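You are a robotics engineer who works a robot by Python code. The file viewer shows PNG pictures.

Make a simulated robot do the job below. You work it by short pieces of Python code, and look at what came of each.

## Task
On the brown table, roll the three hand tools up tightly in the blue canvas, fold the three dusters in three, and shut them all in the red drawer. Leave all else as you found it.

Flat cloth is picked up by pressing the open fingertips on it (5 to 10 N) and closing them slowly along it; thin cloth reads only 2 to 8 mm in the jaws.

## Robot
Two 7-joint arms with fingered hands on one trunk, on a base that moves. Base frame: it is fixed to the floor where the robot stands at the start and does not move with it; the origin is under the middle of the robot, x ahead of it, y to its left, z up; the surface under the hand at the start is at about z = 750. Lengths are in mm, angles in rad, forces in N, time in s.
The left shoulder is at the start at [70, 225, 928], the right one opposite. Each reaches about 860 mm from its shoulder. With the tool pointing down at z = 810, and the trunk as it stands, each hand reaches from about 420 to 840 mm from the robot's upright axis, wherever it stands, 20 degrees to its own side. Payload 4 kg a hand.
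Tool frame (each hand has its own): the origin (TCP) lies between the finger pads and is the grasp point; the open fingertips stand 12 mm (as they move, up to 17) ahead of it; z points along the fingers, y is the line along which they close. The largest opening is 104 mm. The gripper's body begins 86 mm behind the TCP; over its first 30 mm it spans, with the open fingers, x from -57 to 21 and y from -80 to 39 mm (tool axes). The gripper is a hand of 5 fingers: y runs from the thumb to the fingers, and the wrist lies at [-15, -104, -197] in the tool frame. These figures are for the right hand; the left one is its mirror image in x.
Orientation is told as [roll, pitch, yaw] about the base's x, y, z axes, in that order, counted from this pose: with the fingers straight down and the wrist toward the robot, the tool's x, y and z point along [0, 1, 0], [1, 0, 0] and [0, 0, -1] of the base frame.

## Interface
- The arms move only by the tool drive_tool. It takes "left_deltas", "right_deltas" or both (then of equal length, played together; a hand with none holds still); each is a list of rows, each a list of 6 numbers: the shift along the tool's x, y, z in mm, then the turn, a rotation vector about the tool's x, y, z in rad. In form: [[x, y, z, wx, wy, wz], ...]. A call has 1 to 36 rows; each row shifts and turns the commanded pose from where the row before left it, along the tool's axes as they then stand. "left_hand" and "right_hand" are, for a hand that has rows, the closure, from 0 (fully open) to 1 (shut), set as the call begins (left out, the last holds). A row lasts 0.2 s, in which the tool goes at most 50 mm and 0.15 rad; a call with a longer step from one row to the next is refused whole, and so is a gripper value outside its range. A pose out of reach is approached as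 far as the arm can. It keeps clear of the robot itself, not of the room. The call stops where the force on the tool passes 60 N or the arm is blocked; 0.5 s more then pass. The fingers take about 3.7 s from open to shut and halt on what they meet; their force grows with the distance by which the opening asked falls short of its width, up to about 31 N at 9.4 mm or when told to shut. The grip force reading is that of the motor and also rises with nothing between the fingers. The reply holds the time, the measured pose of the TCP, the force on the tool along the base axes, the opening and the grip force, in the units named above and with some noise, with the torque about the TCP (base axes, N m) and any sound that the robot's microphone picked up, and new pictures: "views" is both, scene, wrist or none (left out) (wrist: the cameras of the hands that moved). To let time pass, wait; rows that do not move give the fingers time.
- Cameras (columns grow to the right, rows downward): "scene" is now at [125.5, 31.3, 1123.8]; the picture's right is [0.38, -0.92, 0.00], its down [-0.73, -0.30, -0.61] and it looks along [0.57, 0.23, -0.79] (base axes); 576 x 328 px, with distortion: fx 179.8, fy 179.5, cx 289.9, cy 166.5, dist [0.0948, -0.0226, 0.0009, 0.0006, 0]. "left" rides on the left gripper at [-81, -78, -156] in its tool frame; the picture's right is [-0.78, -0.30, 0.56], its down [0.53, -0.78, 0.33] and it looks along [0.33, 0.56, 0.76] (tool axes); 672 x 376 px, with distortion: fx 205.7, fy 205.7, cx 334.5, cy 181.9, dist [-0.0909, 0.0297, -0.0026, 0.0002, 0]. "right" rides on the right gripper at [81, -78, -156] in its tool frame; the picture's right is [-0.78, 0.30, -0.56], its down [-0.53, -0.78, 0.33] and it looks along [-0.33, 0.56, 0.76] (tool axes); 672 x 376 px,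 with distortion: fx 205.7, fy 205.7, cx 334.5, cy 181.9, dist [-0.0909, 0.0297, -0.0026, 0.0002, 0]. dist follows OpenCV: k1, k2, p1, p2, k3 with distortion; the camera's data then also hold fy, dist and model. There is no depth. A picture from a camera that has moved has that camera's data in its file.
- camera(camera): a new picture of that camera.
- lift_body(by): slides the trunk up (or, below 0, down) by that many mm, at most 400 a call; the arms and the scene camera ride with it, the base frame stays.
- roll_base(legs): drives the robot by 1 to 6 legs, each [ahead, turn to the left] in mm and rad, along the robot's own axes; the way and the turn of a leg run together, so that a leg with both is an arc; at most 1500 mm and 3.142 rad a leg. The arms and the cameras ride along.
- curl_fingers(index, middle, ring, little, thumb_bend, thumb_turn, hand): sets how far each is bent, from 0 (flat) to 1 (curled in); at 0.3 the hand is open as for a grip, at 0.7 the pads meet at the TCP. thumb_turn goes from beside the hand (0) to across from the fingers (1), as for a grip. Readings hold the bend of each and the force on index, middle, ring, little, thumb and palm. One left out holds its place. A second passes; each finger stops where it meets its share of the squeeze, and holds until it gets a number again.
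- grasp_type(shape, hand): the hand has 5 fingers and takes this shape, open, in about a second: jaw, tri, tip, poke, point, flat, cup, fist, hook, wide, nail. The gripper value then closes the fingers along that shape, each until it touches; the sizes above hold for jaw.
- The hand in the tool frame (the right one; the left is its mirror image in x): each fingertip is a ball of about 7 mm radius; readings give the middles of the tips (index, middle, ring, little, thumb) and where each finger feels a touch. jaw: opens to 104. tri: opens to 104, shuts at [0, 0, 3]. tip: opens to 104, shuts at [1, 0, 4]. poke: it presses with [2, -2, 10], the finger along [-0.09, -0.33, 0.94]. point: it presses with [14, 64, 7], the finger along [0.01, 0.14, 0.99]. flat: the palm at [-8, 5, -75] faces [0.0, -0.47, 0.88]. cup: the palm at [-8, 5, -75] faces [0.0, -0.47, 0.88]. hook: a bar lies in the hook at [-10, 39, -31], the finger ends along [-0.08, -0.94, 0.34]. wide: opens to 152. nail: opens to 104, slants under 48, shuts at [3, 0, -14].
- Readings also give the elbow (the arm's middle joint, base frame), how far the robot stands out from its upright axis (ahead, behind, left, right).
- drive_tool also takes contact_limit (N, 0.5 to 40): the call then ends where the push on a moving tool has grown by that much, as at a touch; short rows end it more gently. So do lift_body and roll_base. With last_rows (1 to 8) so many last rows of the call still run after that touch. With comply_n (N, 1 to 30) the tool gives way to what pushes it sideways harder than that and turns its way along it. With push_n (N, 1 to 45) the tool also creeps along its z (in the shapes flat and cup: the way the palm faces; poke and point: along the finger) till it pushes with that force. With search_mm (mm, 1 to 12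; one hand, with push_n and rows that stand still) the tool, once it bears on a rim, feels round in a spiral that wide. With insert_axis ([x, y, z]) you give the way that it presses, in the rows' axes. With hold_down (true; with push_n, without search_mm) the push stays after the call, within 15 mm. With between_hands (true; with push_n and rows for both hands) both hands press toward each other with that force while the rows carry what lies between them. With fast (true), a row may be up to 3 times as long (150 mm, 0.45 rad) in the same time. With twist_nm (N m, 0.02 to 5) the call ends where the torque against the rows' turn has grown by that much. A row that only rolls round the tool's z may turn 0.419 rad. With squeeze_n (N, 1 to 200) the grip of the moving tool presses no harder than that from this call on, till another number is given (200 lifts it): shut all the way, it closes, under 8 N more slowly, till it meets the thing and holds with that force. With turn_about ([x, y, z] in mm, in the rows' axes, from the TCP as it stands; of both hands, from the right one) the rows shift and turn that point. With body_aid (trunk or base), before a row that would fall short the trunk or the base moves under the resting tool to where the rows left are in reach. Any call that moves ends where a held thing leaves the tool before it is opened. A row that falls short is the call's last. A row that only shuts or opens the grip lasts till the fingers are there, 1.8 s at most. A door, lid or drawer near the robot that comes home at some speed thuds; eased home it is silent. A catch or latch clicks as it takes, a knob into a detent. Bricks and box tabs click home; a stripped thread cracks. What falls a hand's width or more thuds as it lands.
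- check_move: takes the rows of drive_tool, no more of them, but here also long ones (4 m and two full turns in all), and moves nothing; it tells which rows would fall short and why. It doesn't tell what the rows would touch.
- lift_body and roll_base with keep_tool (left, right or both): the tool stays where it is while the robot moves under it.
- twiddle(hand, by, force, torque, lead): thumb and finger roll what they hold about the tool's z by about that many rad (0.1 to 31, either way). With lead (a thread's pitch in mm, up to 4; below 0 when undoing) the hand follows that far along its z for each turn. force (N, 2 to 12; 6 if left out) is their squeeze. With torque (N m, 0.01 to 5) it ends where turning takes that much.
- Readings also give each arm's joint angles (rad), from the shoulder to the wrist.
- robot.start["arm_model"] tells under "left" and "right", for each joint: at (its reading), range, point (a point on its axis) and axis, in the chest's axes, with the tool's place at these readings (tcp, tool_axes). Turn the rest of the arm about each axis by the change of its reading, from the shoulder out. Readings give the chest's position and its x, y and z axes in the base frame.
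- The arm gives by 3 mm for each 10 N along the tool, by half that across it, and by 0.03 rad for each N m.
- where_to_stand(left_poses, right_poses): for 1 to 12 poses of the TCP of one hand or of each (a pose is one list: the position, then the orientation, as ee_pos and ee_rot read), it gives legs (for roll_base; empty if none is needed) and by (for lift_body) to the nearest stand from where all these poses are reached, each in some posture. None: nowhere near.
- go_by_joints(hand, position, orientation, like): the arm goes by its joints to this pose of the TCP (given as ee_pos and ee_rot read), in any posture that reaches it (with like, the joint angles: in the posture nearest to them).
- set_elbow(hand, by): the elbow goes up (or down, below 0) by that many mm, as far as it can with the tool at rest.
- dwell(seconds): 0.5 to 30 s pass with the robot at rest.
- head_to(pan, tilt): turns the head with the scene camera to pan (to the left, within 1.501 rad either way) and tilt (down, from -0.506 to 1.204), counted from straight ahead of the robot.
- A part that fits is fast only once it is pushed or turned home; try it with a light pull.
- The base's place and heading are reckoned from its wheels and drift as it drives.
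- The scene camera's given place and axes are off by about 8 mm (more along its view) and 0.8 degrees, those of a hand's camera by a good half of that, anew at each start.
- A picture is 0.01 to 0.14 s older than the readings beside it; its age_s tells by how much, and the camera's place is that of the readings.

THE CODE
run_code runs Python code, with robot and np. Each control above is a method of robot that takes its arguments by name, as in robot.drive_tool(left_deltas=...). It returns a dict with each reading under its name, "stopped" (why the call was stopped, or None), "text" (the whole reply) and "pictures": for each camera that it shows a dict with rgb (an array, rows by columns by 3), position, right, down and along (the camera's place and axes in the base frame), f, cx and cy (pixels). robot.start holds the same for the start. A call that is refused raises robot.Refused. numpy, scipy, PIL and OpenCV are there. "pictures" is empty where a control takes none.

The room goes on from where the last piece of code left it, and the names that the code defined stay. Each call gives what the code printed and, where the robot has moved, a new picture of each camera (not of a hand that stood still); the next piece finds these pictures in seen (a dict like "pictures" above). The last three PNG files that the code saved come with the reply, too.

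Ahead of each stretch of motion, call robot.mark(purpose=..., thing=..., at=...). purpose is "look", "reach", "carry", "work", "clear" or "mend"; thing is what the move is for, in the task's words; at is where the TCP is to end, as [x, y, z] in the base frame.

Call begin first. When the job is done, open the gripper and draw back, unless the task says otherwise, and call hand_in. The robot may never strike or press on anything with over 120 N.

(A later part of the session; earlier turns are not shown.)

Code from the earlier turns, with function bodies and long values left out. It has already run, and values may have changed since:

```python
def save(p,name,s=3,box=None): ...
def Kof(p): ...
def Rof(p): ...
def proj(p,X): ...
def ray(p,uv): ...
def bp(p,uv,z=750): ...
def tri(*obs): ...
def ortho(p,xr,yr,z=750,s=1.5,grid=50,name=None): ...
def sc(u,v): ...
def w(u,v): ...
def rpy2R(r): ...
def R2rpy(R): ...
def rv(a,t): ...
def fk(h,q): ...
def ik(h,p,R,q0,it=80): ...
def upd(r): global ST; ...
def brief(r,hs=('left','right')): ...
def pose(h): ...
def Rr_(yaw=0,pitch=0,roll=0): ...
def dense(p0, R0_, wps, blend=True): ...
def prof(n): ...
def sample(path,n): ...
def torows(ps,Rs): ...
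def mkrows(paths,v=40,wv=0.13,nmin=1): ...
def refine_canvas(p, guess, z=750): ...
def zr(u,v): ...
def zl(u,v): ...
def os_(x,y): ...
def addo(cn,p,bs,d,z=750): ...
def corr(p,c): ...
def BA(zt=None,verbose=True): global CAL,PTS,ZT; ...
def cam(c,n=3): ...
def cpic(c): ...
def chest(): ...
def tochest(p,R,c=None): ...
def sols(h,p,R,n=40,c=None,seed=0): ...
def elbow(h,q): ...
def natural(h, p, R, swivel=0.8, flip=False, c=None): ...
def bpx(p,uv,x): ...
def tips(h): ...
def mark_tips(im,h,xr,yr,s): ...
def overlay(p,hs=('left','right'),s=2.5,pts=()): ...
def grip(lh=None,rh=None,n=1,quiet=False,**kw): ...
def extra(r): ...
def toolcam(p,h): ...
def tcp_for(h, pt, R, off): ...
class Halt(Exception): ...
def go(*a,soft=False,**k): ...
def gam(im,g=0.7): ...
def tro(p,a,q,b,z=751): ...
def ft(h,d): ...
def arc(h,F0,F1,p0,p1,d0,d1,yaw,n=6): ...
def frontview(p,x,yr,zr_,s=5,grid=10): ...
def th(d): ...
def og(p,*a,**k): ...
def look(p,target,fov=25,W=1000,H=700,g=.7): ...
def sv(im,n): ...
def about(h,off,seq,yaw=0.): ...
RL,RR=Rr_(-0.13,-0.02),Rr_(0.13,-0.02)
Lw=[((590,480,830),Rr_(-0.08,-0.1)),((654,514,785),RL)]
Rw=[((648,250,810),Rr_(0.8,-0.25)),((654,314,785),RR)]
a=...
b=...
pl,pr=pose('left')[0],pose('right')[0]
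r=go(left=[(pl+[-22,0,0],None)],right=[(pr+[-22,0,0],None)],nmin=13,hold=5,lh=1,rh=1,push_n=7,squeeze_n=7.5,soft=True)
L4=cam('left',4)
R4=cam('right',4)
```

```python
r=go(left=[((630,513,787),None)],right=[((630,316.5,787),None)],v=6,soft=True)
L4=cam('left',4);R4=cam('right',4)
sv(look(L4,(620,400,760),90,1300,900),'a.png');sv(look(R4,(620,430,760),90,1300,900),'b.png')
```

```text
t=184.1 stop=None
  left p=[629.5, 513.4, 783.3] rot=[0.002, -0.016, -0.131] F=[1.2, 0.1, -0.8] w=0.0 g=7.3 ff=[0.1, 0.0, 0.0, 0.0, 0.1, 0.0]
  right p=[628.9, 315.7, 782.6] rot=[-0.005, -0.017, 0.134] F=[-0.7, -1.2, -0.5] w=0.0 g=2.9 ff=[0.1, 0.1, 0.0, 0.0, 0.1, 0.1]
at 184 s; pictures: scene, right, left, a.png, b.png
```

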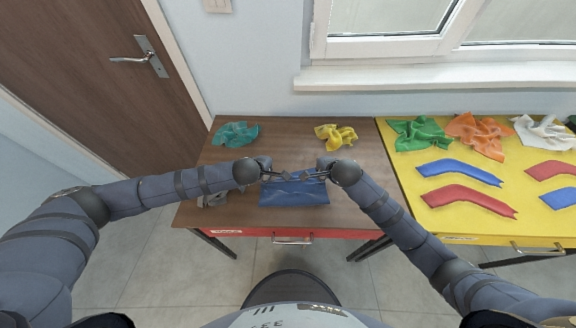

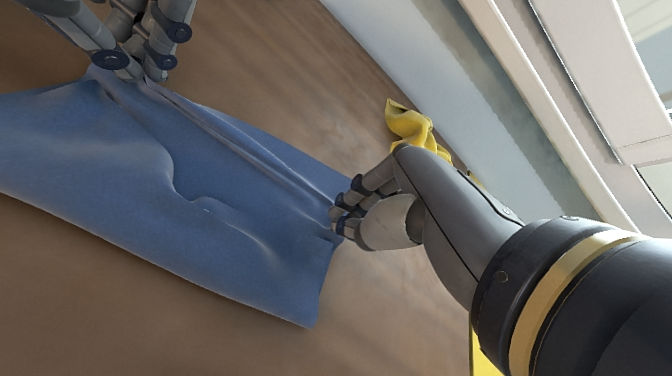

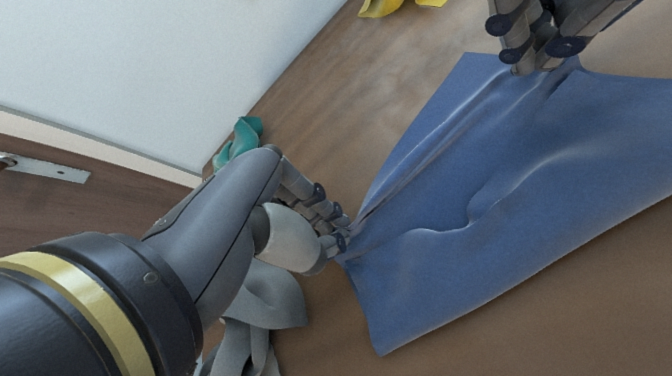

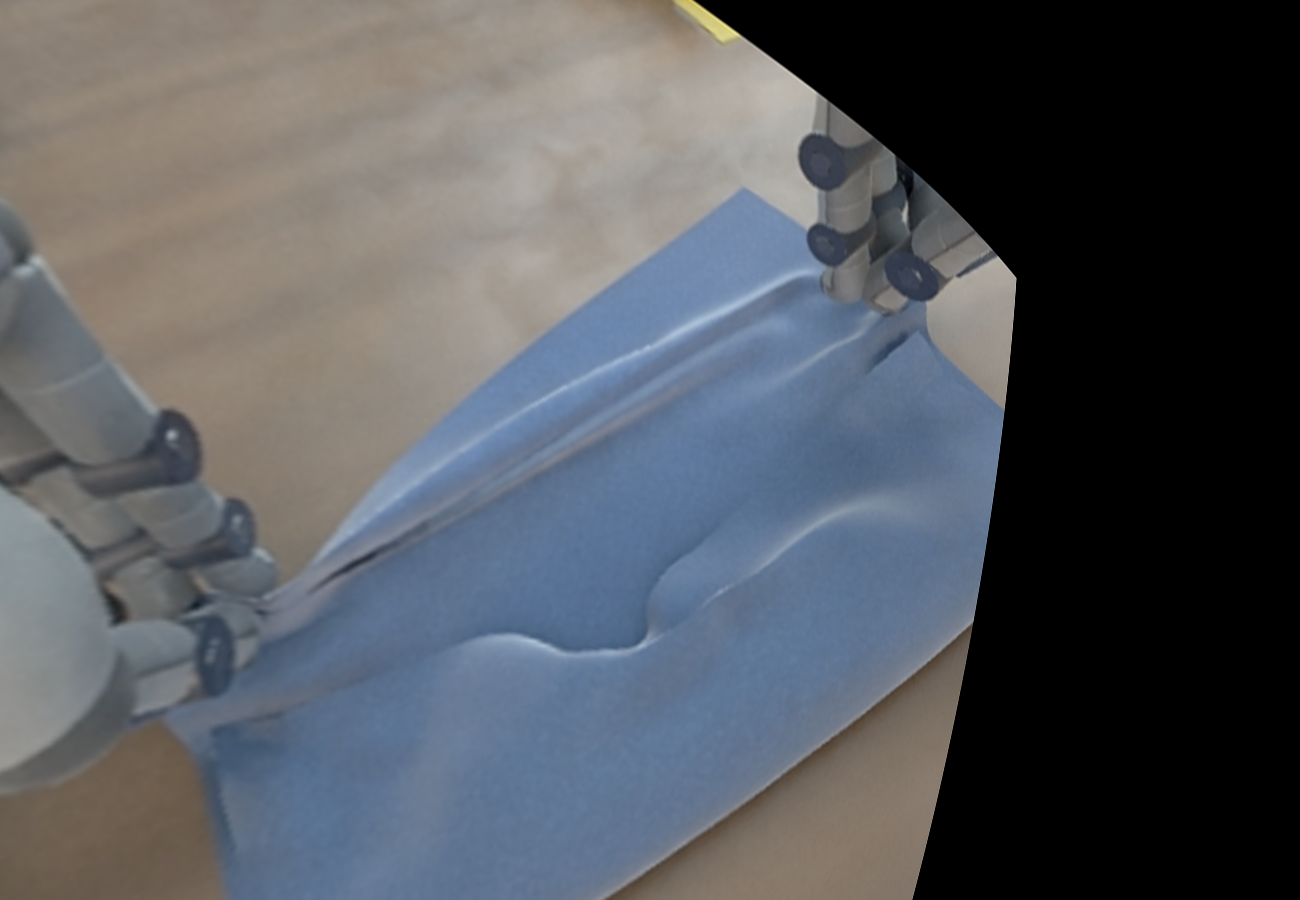

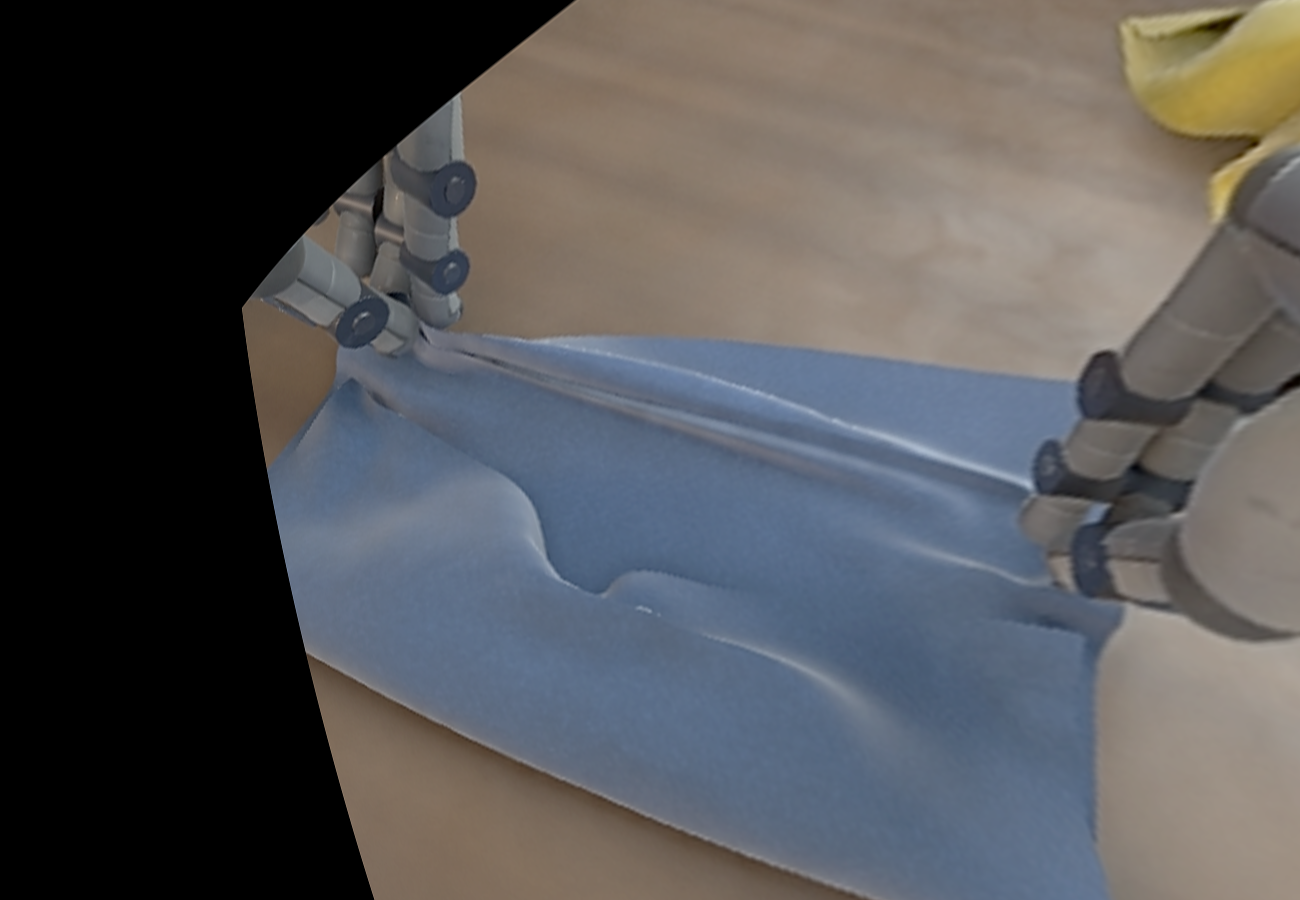

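```python
robot.mark(purpose='mend',thing='blue canvas',at=[645,316,762])
r=go(right=[((645,316,785),None)],rh=0.55,nmin=3,hold=5,squeeze_n=200,soft=True)
L4=cam('left',4);R4=cam('right',4)
a=mark_tips(og(L4,(480,740),(260,580),z=754,s=3.5,grid=20),'right',(480,740),(260,580),3.5)
b=mark_tips(og(R4,(480,740),(260,580),z=754,s=3.5,grid=20),'right',(480,740),(260,580),3.5)
sv(a,'a.png');sv(b,'b.png')
```

```text
t=186.1 stop=None
  right p=[645.0, 316.6, 785.0] rot=[-0.005, -0.017, 0.134] F=[-0.2, -0.4, -0.6] w=46.5 g=0.0 ff=[0.0, 0.0, 0.0, 0.0, 0.1, 0.1]
   >> left_mean force: [1.16, 0.05, -0.79]
   >> right_mean force: [-0.15, -0.37, -0.58]
at 186 s; pictures: scene, right, a.png, b.png
```

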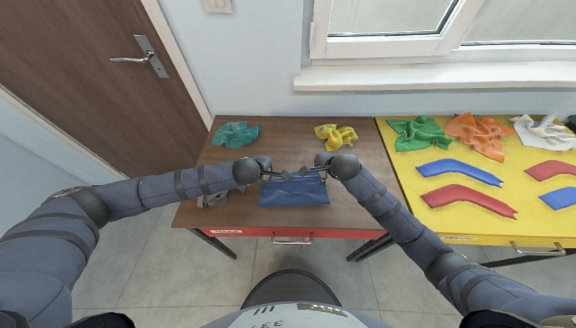

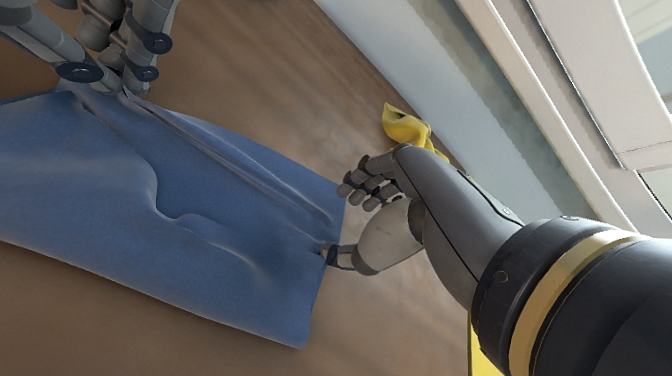

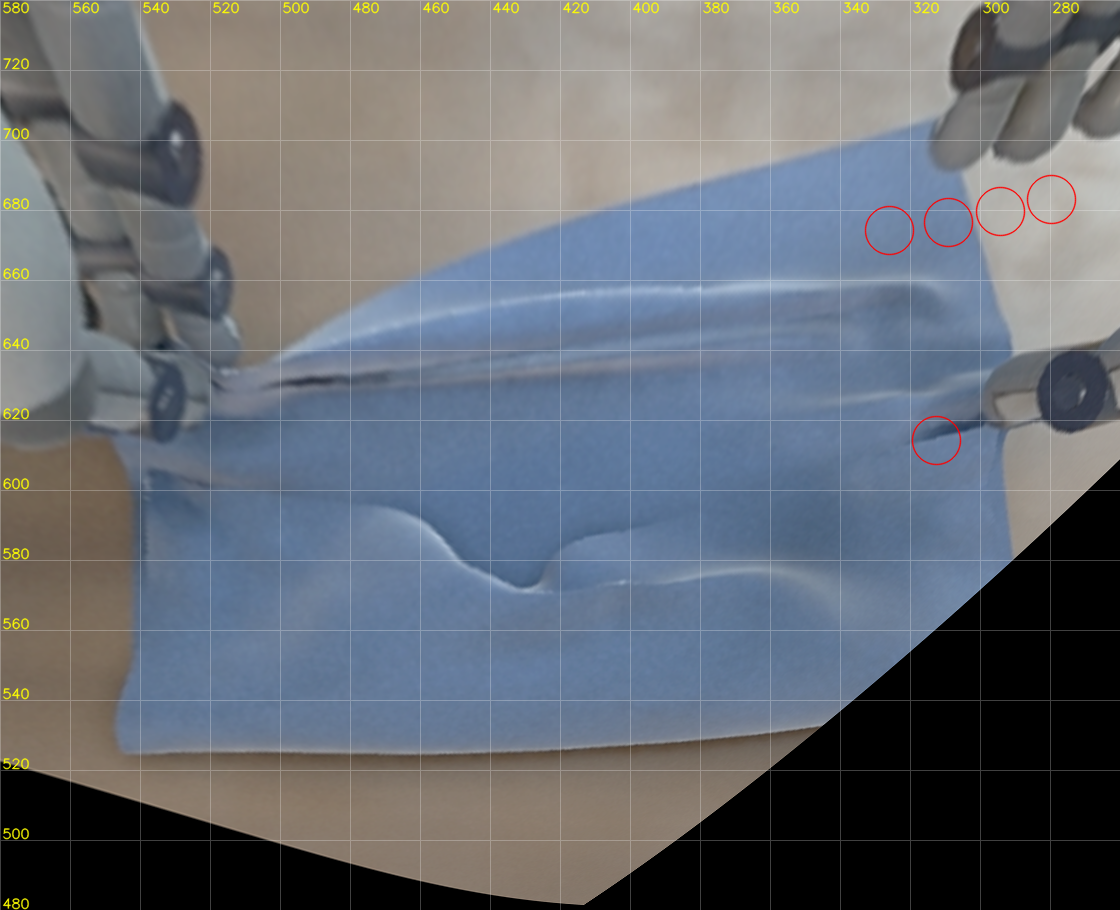

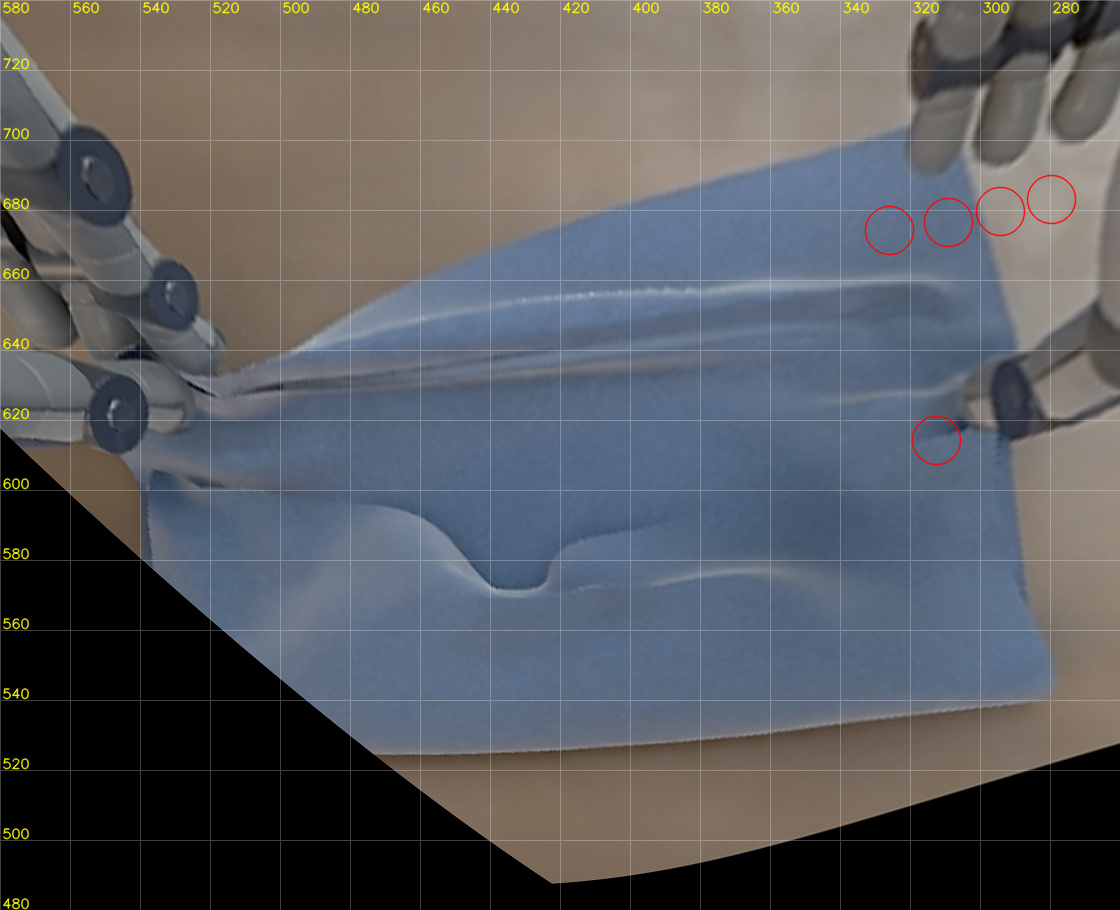

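```python
RR=Rr_(0.25,0.0)
r=go(right=[((658,328,780),RR),((658,328,765),RR)],v=9,quiet=True)
r=upd(robot.drive_tool(right_deltas=[[0.]*6]*5,push_n=6));brief(r,['right'])
print(tips('right').round(1)[[0,1,4]])
r=grip(rh=1,n=10,push_n=6,squeeze_n=12)
print(tips('right').round(1)[[0,1,4]])
r=go(right=[((650,326,785),None)],v=6,soft=True)
L4=cam('left',4);R4=cam('right',4)
sv(look(L4,(620,400,760),90,1300,900),'a.png');sv(look(R4,(620,430,760),90,1300,900),'b.png')
```

```text
t=188.8 stop=None
  right p=[658.0, 327.9, 761.2] rot=[0.0, -0.002, 0.246] F=[-0.8, -1.2, 5.8] w=47.4 g=0.0 ff=[0.0, 0.0, 0.1, 0.0, 0.4, 0.0]
[[685.8 340.3 757.2]
 [690.2 323.8 758.1]
 [627.6 320.3 758.1]]
t=193.6 stop=None
  right p=[657.8, 328.0, 762.0] rot=[0.002, 0.0, 0.246] F=[-2.4, -2.4, 5.7] w=0.0 g=12.1 ff=[0.0, 0.0, 0.0, 0.0, 2.0, 0.0]
   >> left_mean force: [1.15, 0.24, -1.14]
   >> right_mean force: [-2.61, -2.37, 5.6]
   >> right_touch: [-, -, -, -, [4.0, -15.1, 13.2]]
[[658.8 335.9 757.9]
 [660.1 318.9 757.8]
 [648.5 325.8 758.5]]
t=195.0 stop=None
  right p=[650.3, 325.7, 781.2] rot=[0.002, 0.0, 0.246] F=[0.9, 0.9, -2.7] w=0.0 g=11.8 ff=[0.0, 0.0, 0.0, 0.0, 0.0, 0.0]
at 195 s; pictures: scene, right, a.png, b.png
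```

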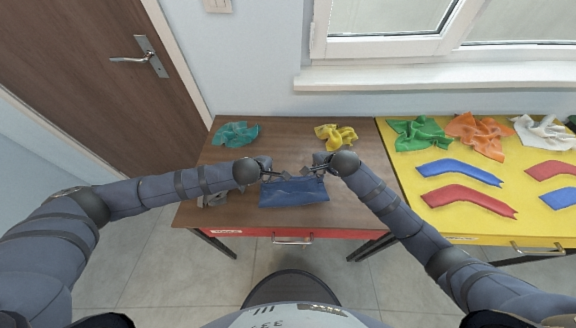

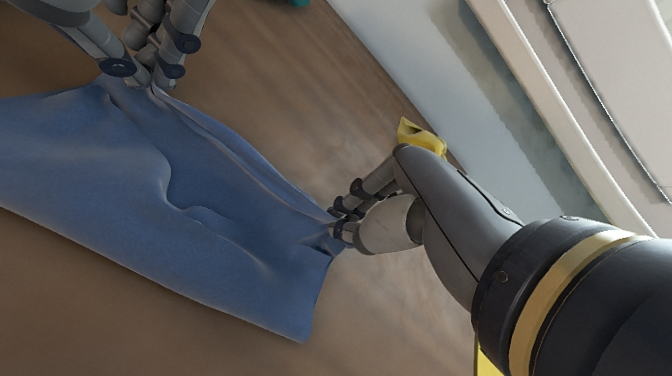

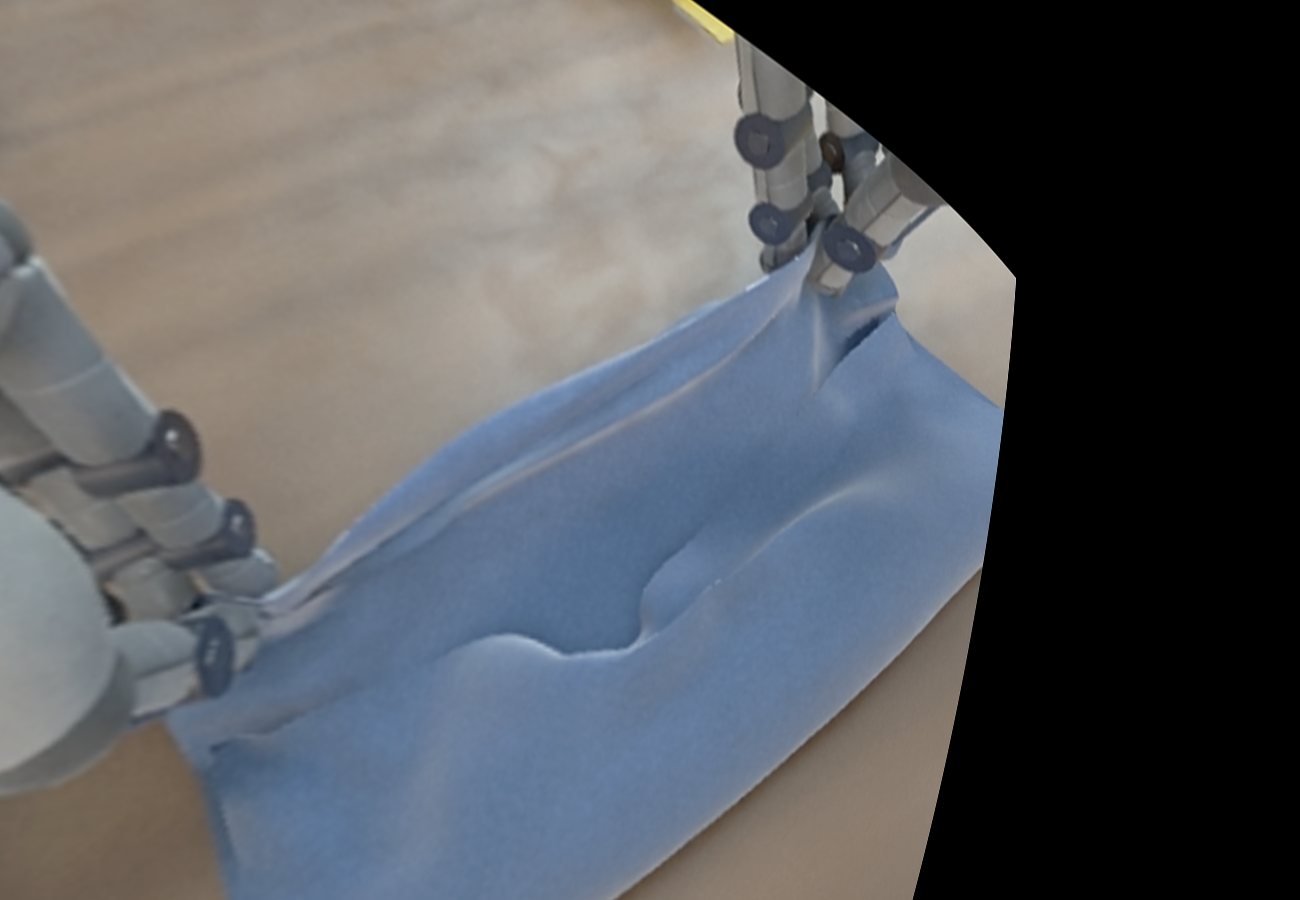

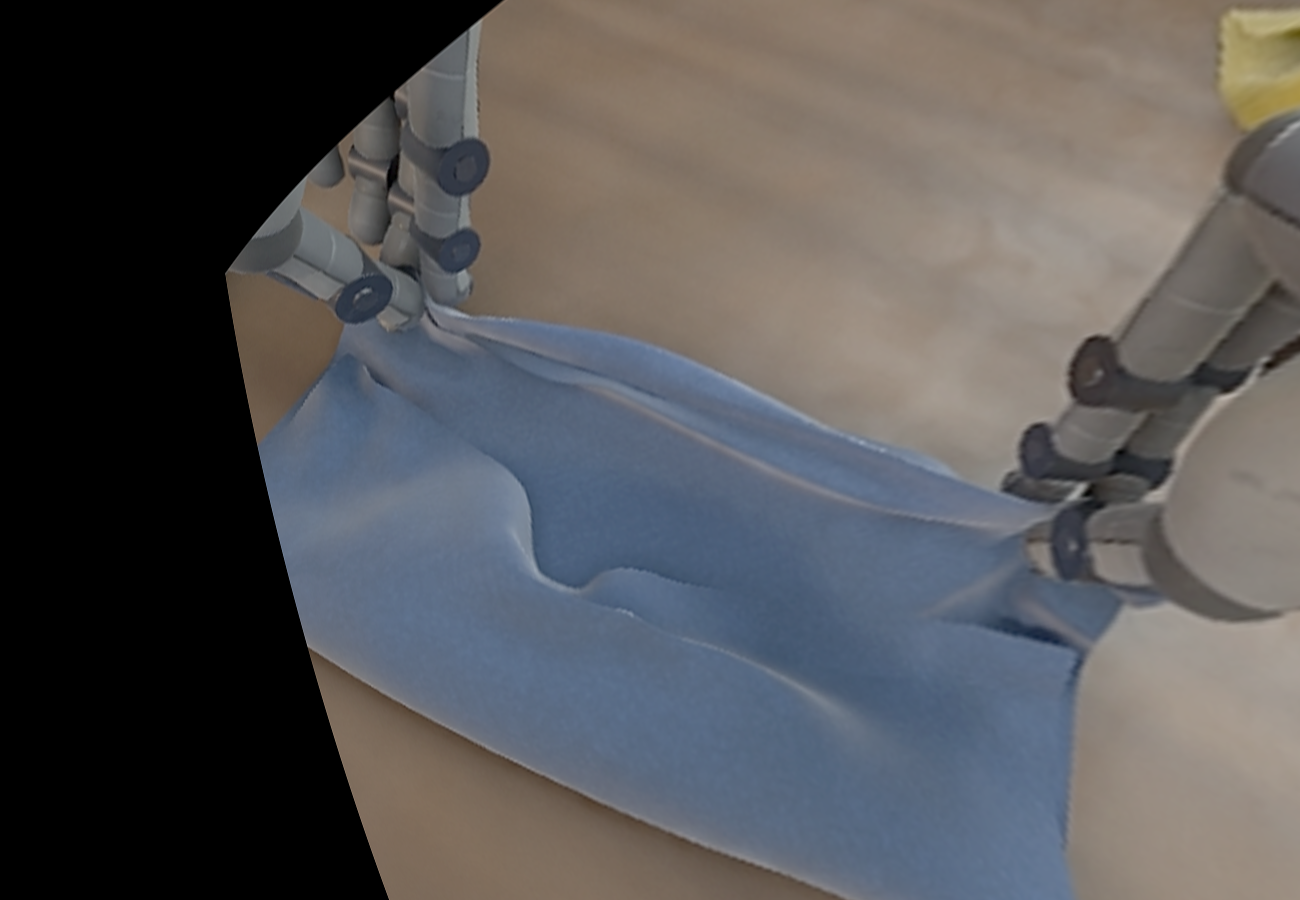

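```python
S4=cam('scene',4)
a=og(L4,(480,700),(260,580),z=760,s=3,grid=20);b=og(R4,(480,700),(260,580),z=760,s=3,grid=20);c=og(S4,(480,700),(260,580),z=760,s=3,grid=20)
sv(np.vstack([a,b]),'a.png');sv(c,'b.png')
```

```text
at 195 s; pictures: a.png, b.png
```

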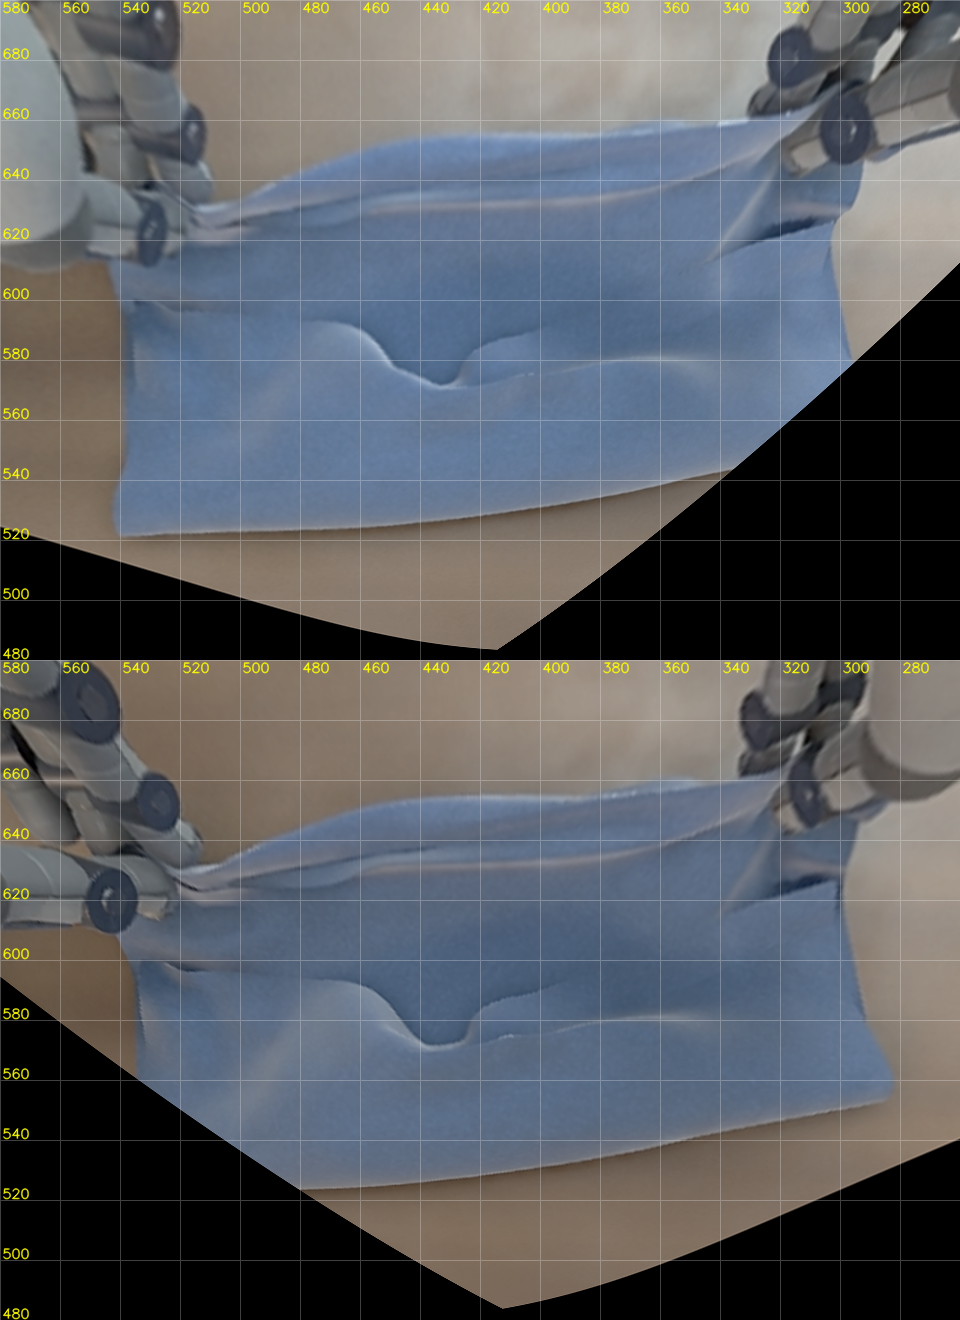

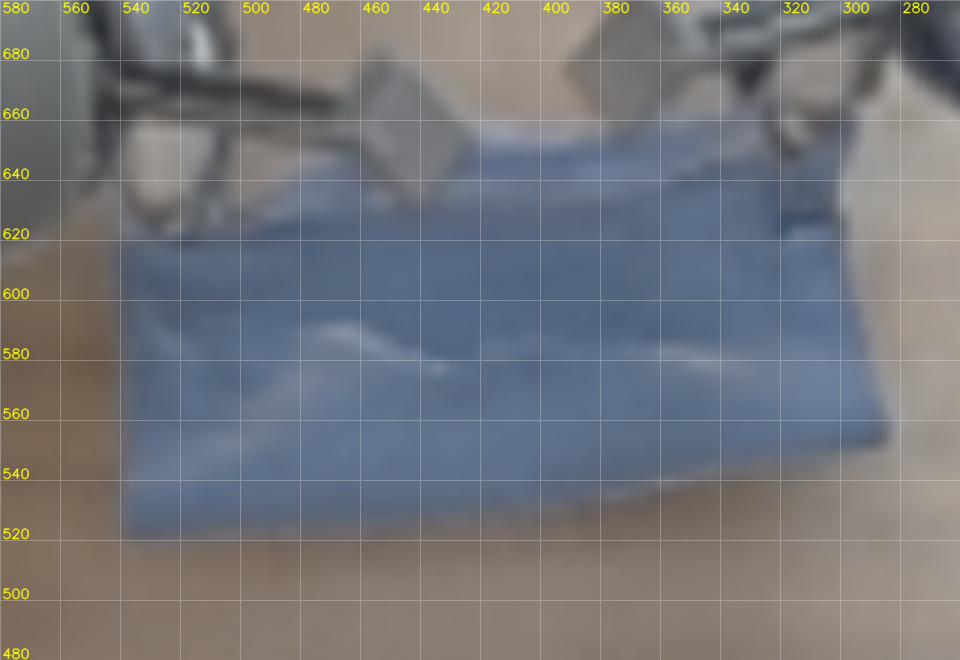

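```python
robot.mark(purpose='work',thing='blue canvas',at=[528,319,773])
pts=[(45,808,-0.1),(8,823,-0.25),(-28,812,-0.4),(-52,788,-0.5),(-59,774,-0.5)]
Lw=[((565+x,514+i*0.4,z),Rr_(-0.13,p)) for i,(x,z,p) in enumerate(pts)];Rw=[((586+x,323-i*1.0,z),Rr_(0.22,p)) for i,(x,z,p) in enumerate(pts)]
c=go(left=Lw,right=Rw,check=True)
r=go(left=Lw,right=Rw,v=13,wv=0.1,soft=True,squeeze_n=13)
L4=cam('left',4);R4=cam('right',4);S4=cam('scene',4)
sv(look(L4,(545,400,760),90,1300,800),'a.png');sv(look(R4,(545,430,760),90,1300,800),'b.png');og(S4,(460,680),(260,580),z=765,s=3,grid=20,name='c.png');
```

```text
6 rows: every row is in reach
left fingertips at the last pose, as now bent (base frame): [[505.0, 510.0, 771.0], [506.0, 527.0, 770.0], [509.0, 543.0, 774.0], [507.0, 559.0, 785.0], [494.0, 517.0, 765.0]]
right fingertips at the last pose, as now bent (base frame): [[528.0, 327.0, 772.0], [531.0, 309.0, 771.0], [532.0, 292.0, 774.0], [531.0, 277.0, 787.0], [520.0, 317.0, 766.0]]
t=198.7 stop=None
  left p=[505.8, 515.8, 774.0] rot=[-0.002, -0.497, -0.129] F=[2.5, 0.0, 1.7] w=0.0 g=12.7 ff=[0.1, 0.1, 0.0, 0.0, 0.1, 0.0]
  right p=[526.3, 319.0, 774.7] rot=[0.002, -0.501, 0.222] F=[0.7, -1.3, 0.9] w=0.0 g=12.6 ff=[0.0, 0.0, 0.0, 0.0, 0.0, 0.0]
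at 200 s; pictures: scene, right, left, a.png, b.png, c.png
```

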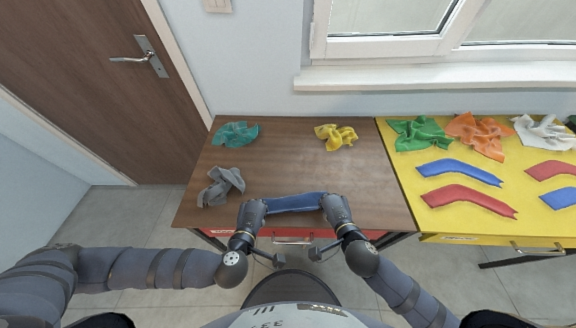

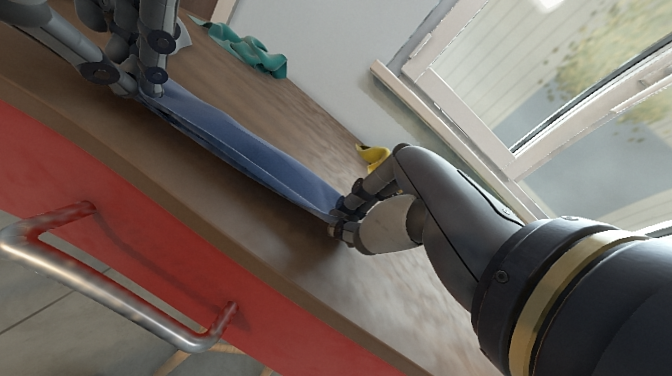

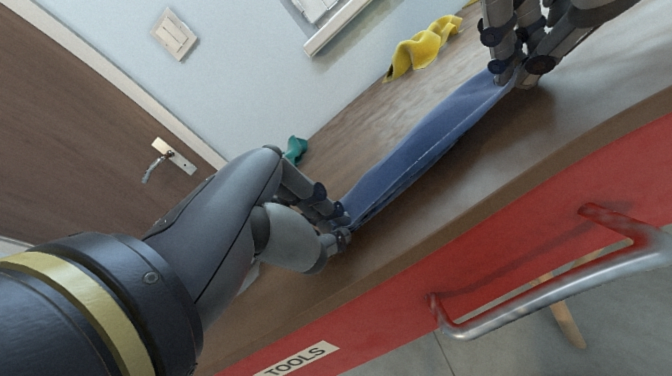

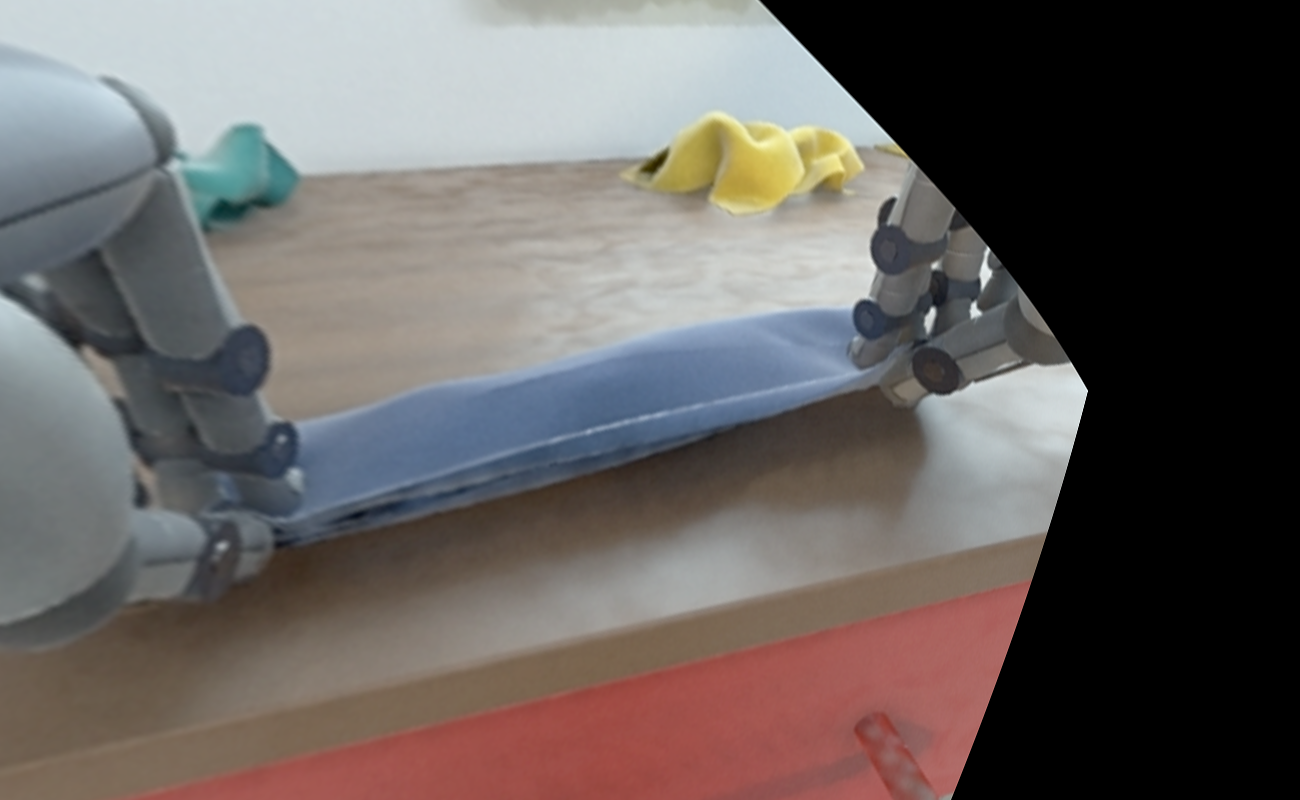

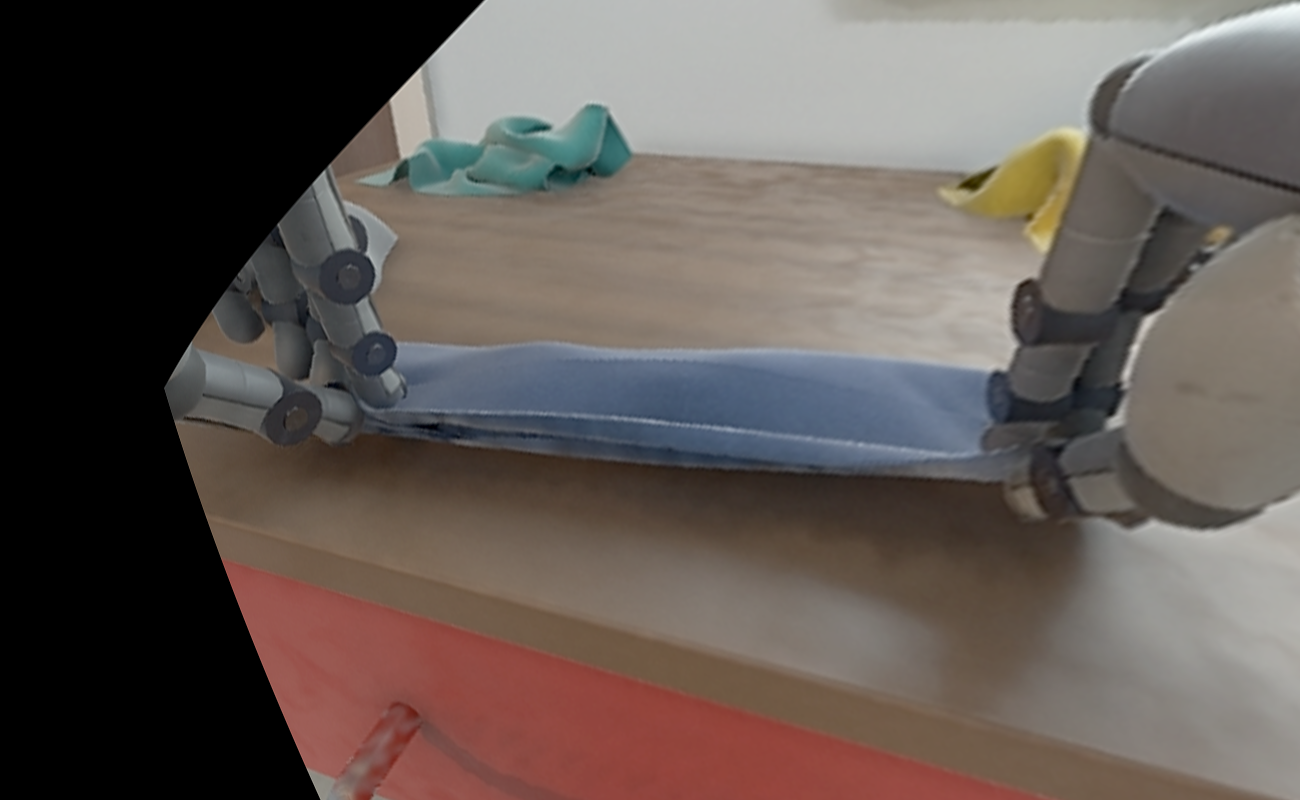

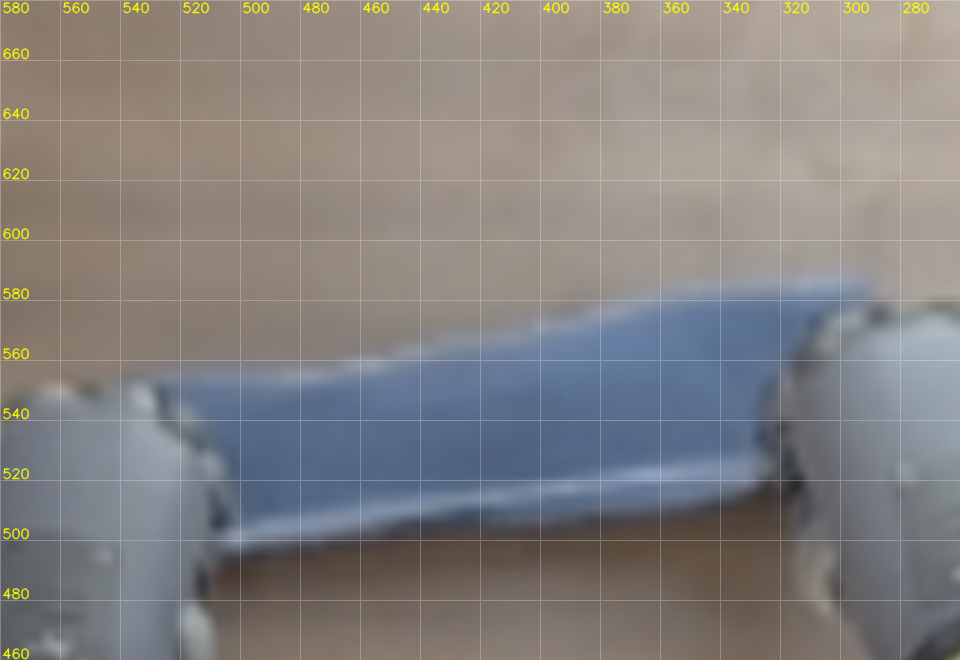

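```python
robot.mark(purpose='clear',thing='blue canvas',at=[495,315,815])
r=grip(0.82,0.82,n=3,quiet=True,squeeze_n=200)
Lw=[((485,517,784),None),((490,520,815),Rr_(-0.13,-0.2)),((520,520,822),Rr_(-0.13,0.05))];Rw=[((505,315,784),None),((510,313,815),Rr_(0.2,-0.2)),((540,313,822),Rr_(0.2,0.05))]
r=go(left=Lw,right=Rw,v=18,soft=True)
L4=cam('left',4);R4=cam('right',4);S4=cam('scene',4)
a=og(L4,(460,640),(260,580),z=765,s=4,grid=20);b=og(R4,(460,640),(260,580),z=765,s=4,grid=20)
sv(np.vstack([a,b]),'a.png')
```

```text
t=203.9 stop=None
  left p=[519.8, 519.5, 822.5] rot=[0.002, 0.049, -0.138] F=[0.6, 0.4, -0.1] w=18.6 g=0.0 ff=[0.0, 0.0, 0.0, 0.1, 0.0, 0.0]
  right p=[539.7, 313.0, 822.0] rot=[-0.002, 0.049, 0.202] F=[-0.5, 0.2, -1.6] w=18.9 g=0.1 ff=[0.1, 0.0, 0.1, 0.0, 0.0, 0.0]
at 204 s; pictures: scene, right, left, a.png
```

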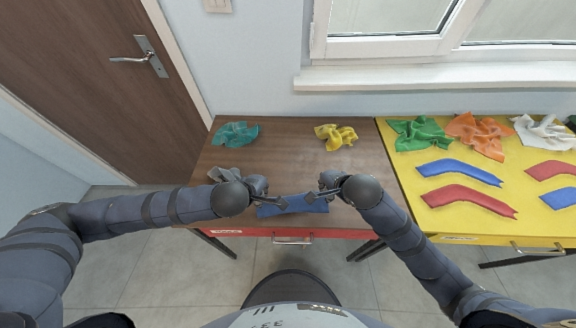

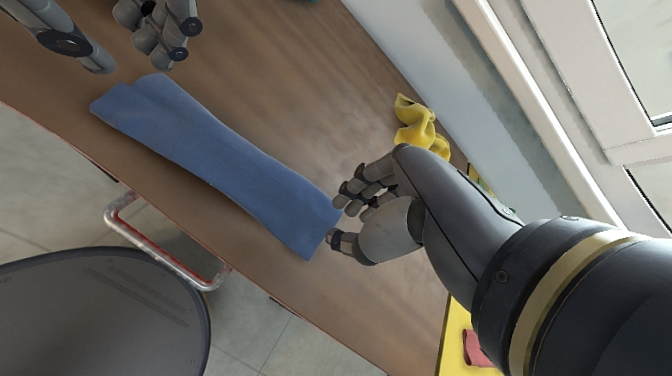

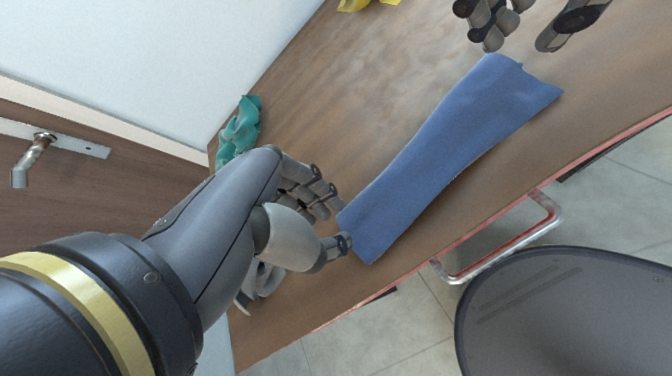

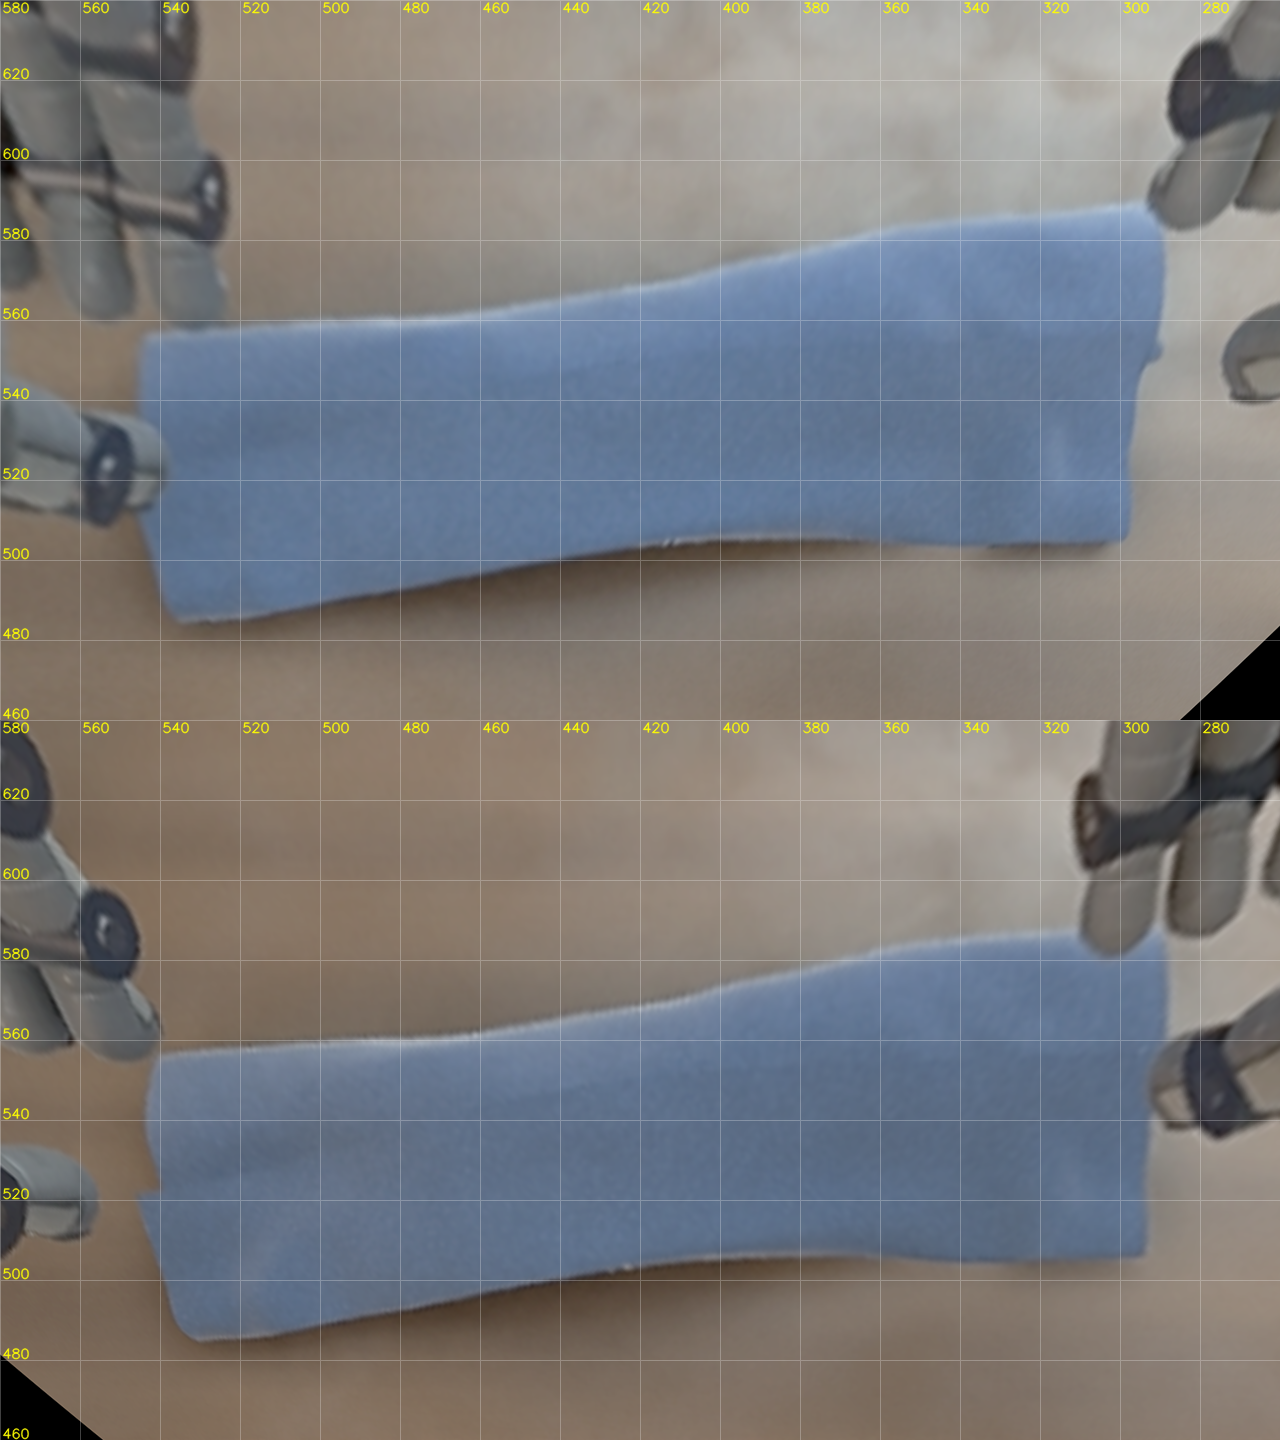

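```python
robot.mark(purpose='work',thing='blue canvas',at=[440,322,775])
RL,RR=Rr_(-0.13,0.35),Rr_(0.2,0.35)
def F(h,p,R,d=56): return (tcp_for(h,p,R,ft(h,d)),R)
r=go(left=[F('left',(524,516,785),RL)],right=[F('right',(549,320,785),RR)],lh=0.6,rh=0.6,v=15,hold=2,quiet=True)
r=go(left=[F('left',(523,516,763.5),RL)],right=[F('right',(548,320,763.5),RR)],v=6,hold=2)
Lw=[F('left',(505,516,762),RL),F('left',(490,516,760.5),RL)];Rw=[F('right',(528,320,762),RR),F('right',(508,320,760.5),RR)]
r=go(left=Lw,right=Rw,v=6,hold=2)
print(tips('left').round(1)[[0,1,4]],tips('right').round(1)[[0,1,4]])
L4=cam('left',4);R4=cam('right',4)
a=og(L4,(440,620),(260,580),z=760,s=4,grid=20);b=og(R4,(440,620),(260,580),z=760,s=4,grid=20)
sv(np.vstack([a,b]),'a.png')
```

```text
t=206.9 stop=None
  left p=[498.7, 517.5, 776.9] rot=[0.003, 0.353, -0.127] F=[1.2, 0.4, -0.2] w=41.5 g=0.1 ff=[0.0, 0.1, 0.0, 0.0, 0.0, 0.1]
  right p=[523.0, 317.5, 777.1] rot=[-0.003, 0.347, 0.201] F=[1.1, -0.6, 1.4] w=41.2 g=0.1 ff=[0.0, 0.1, 0.1, 0.1, 0.0, 0.0]
   >> left_mean force: [1.19, 0.26, -0.23]
   >> right_mean force: [1.07, -0.68, 1.33]
t=209.2 stop=None
  left p=[464.9, 515.9, 774.7] rot=[0.003, 0.353, -0.127] F=[2.4, 0.5, -0.9] w=41.9 g=0.0 ff=[0.1, 0.1, 0.1, 0.0, 0.0, 0.0]
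  right p=[483.7, 317.9, 773.9] rot=[0.003, 0.346, 0.197] F=[-0.6, 0.2, -0.2] w=41.2 g=0.0 ff=[0.1, 0.0, 0.0, 0.0, 0.1, 0.0]
   >> left_mean force: [2.48, 0.51, -0.91]
   >> right_mean force: [-0.57, 0.2, -0.21]
[[488.6 507.  761.2]
 [491.2 523.6 762.3]
 [436.8 518.4 781.9]] [[506.6 328.8 760.5]
 [509.8 311.8 761.7]
 [455.9 312.8 781.4]]
at 209 s; pictures: scene, right, left, a.png
```

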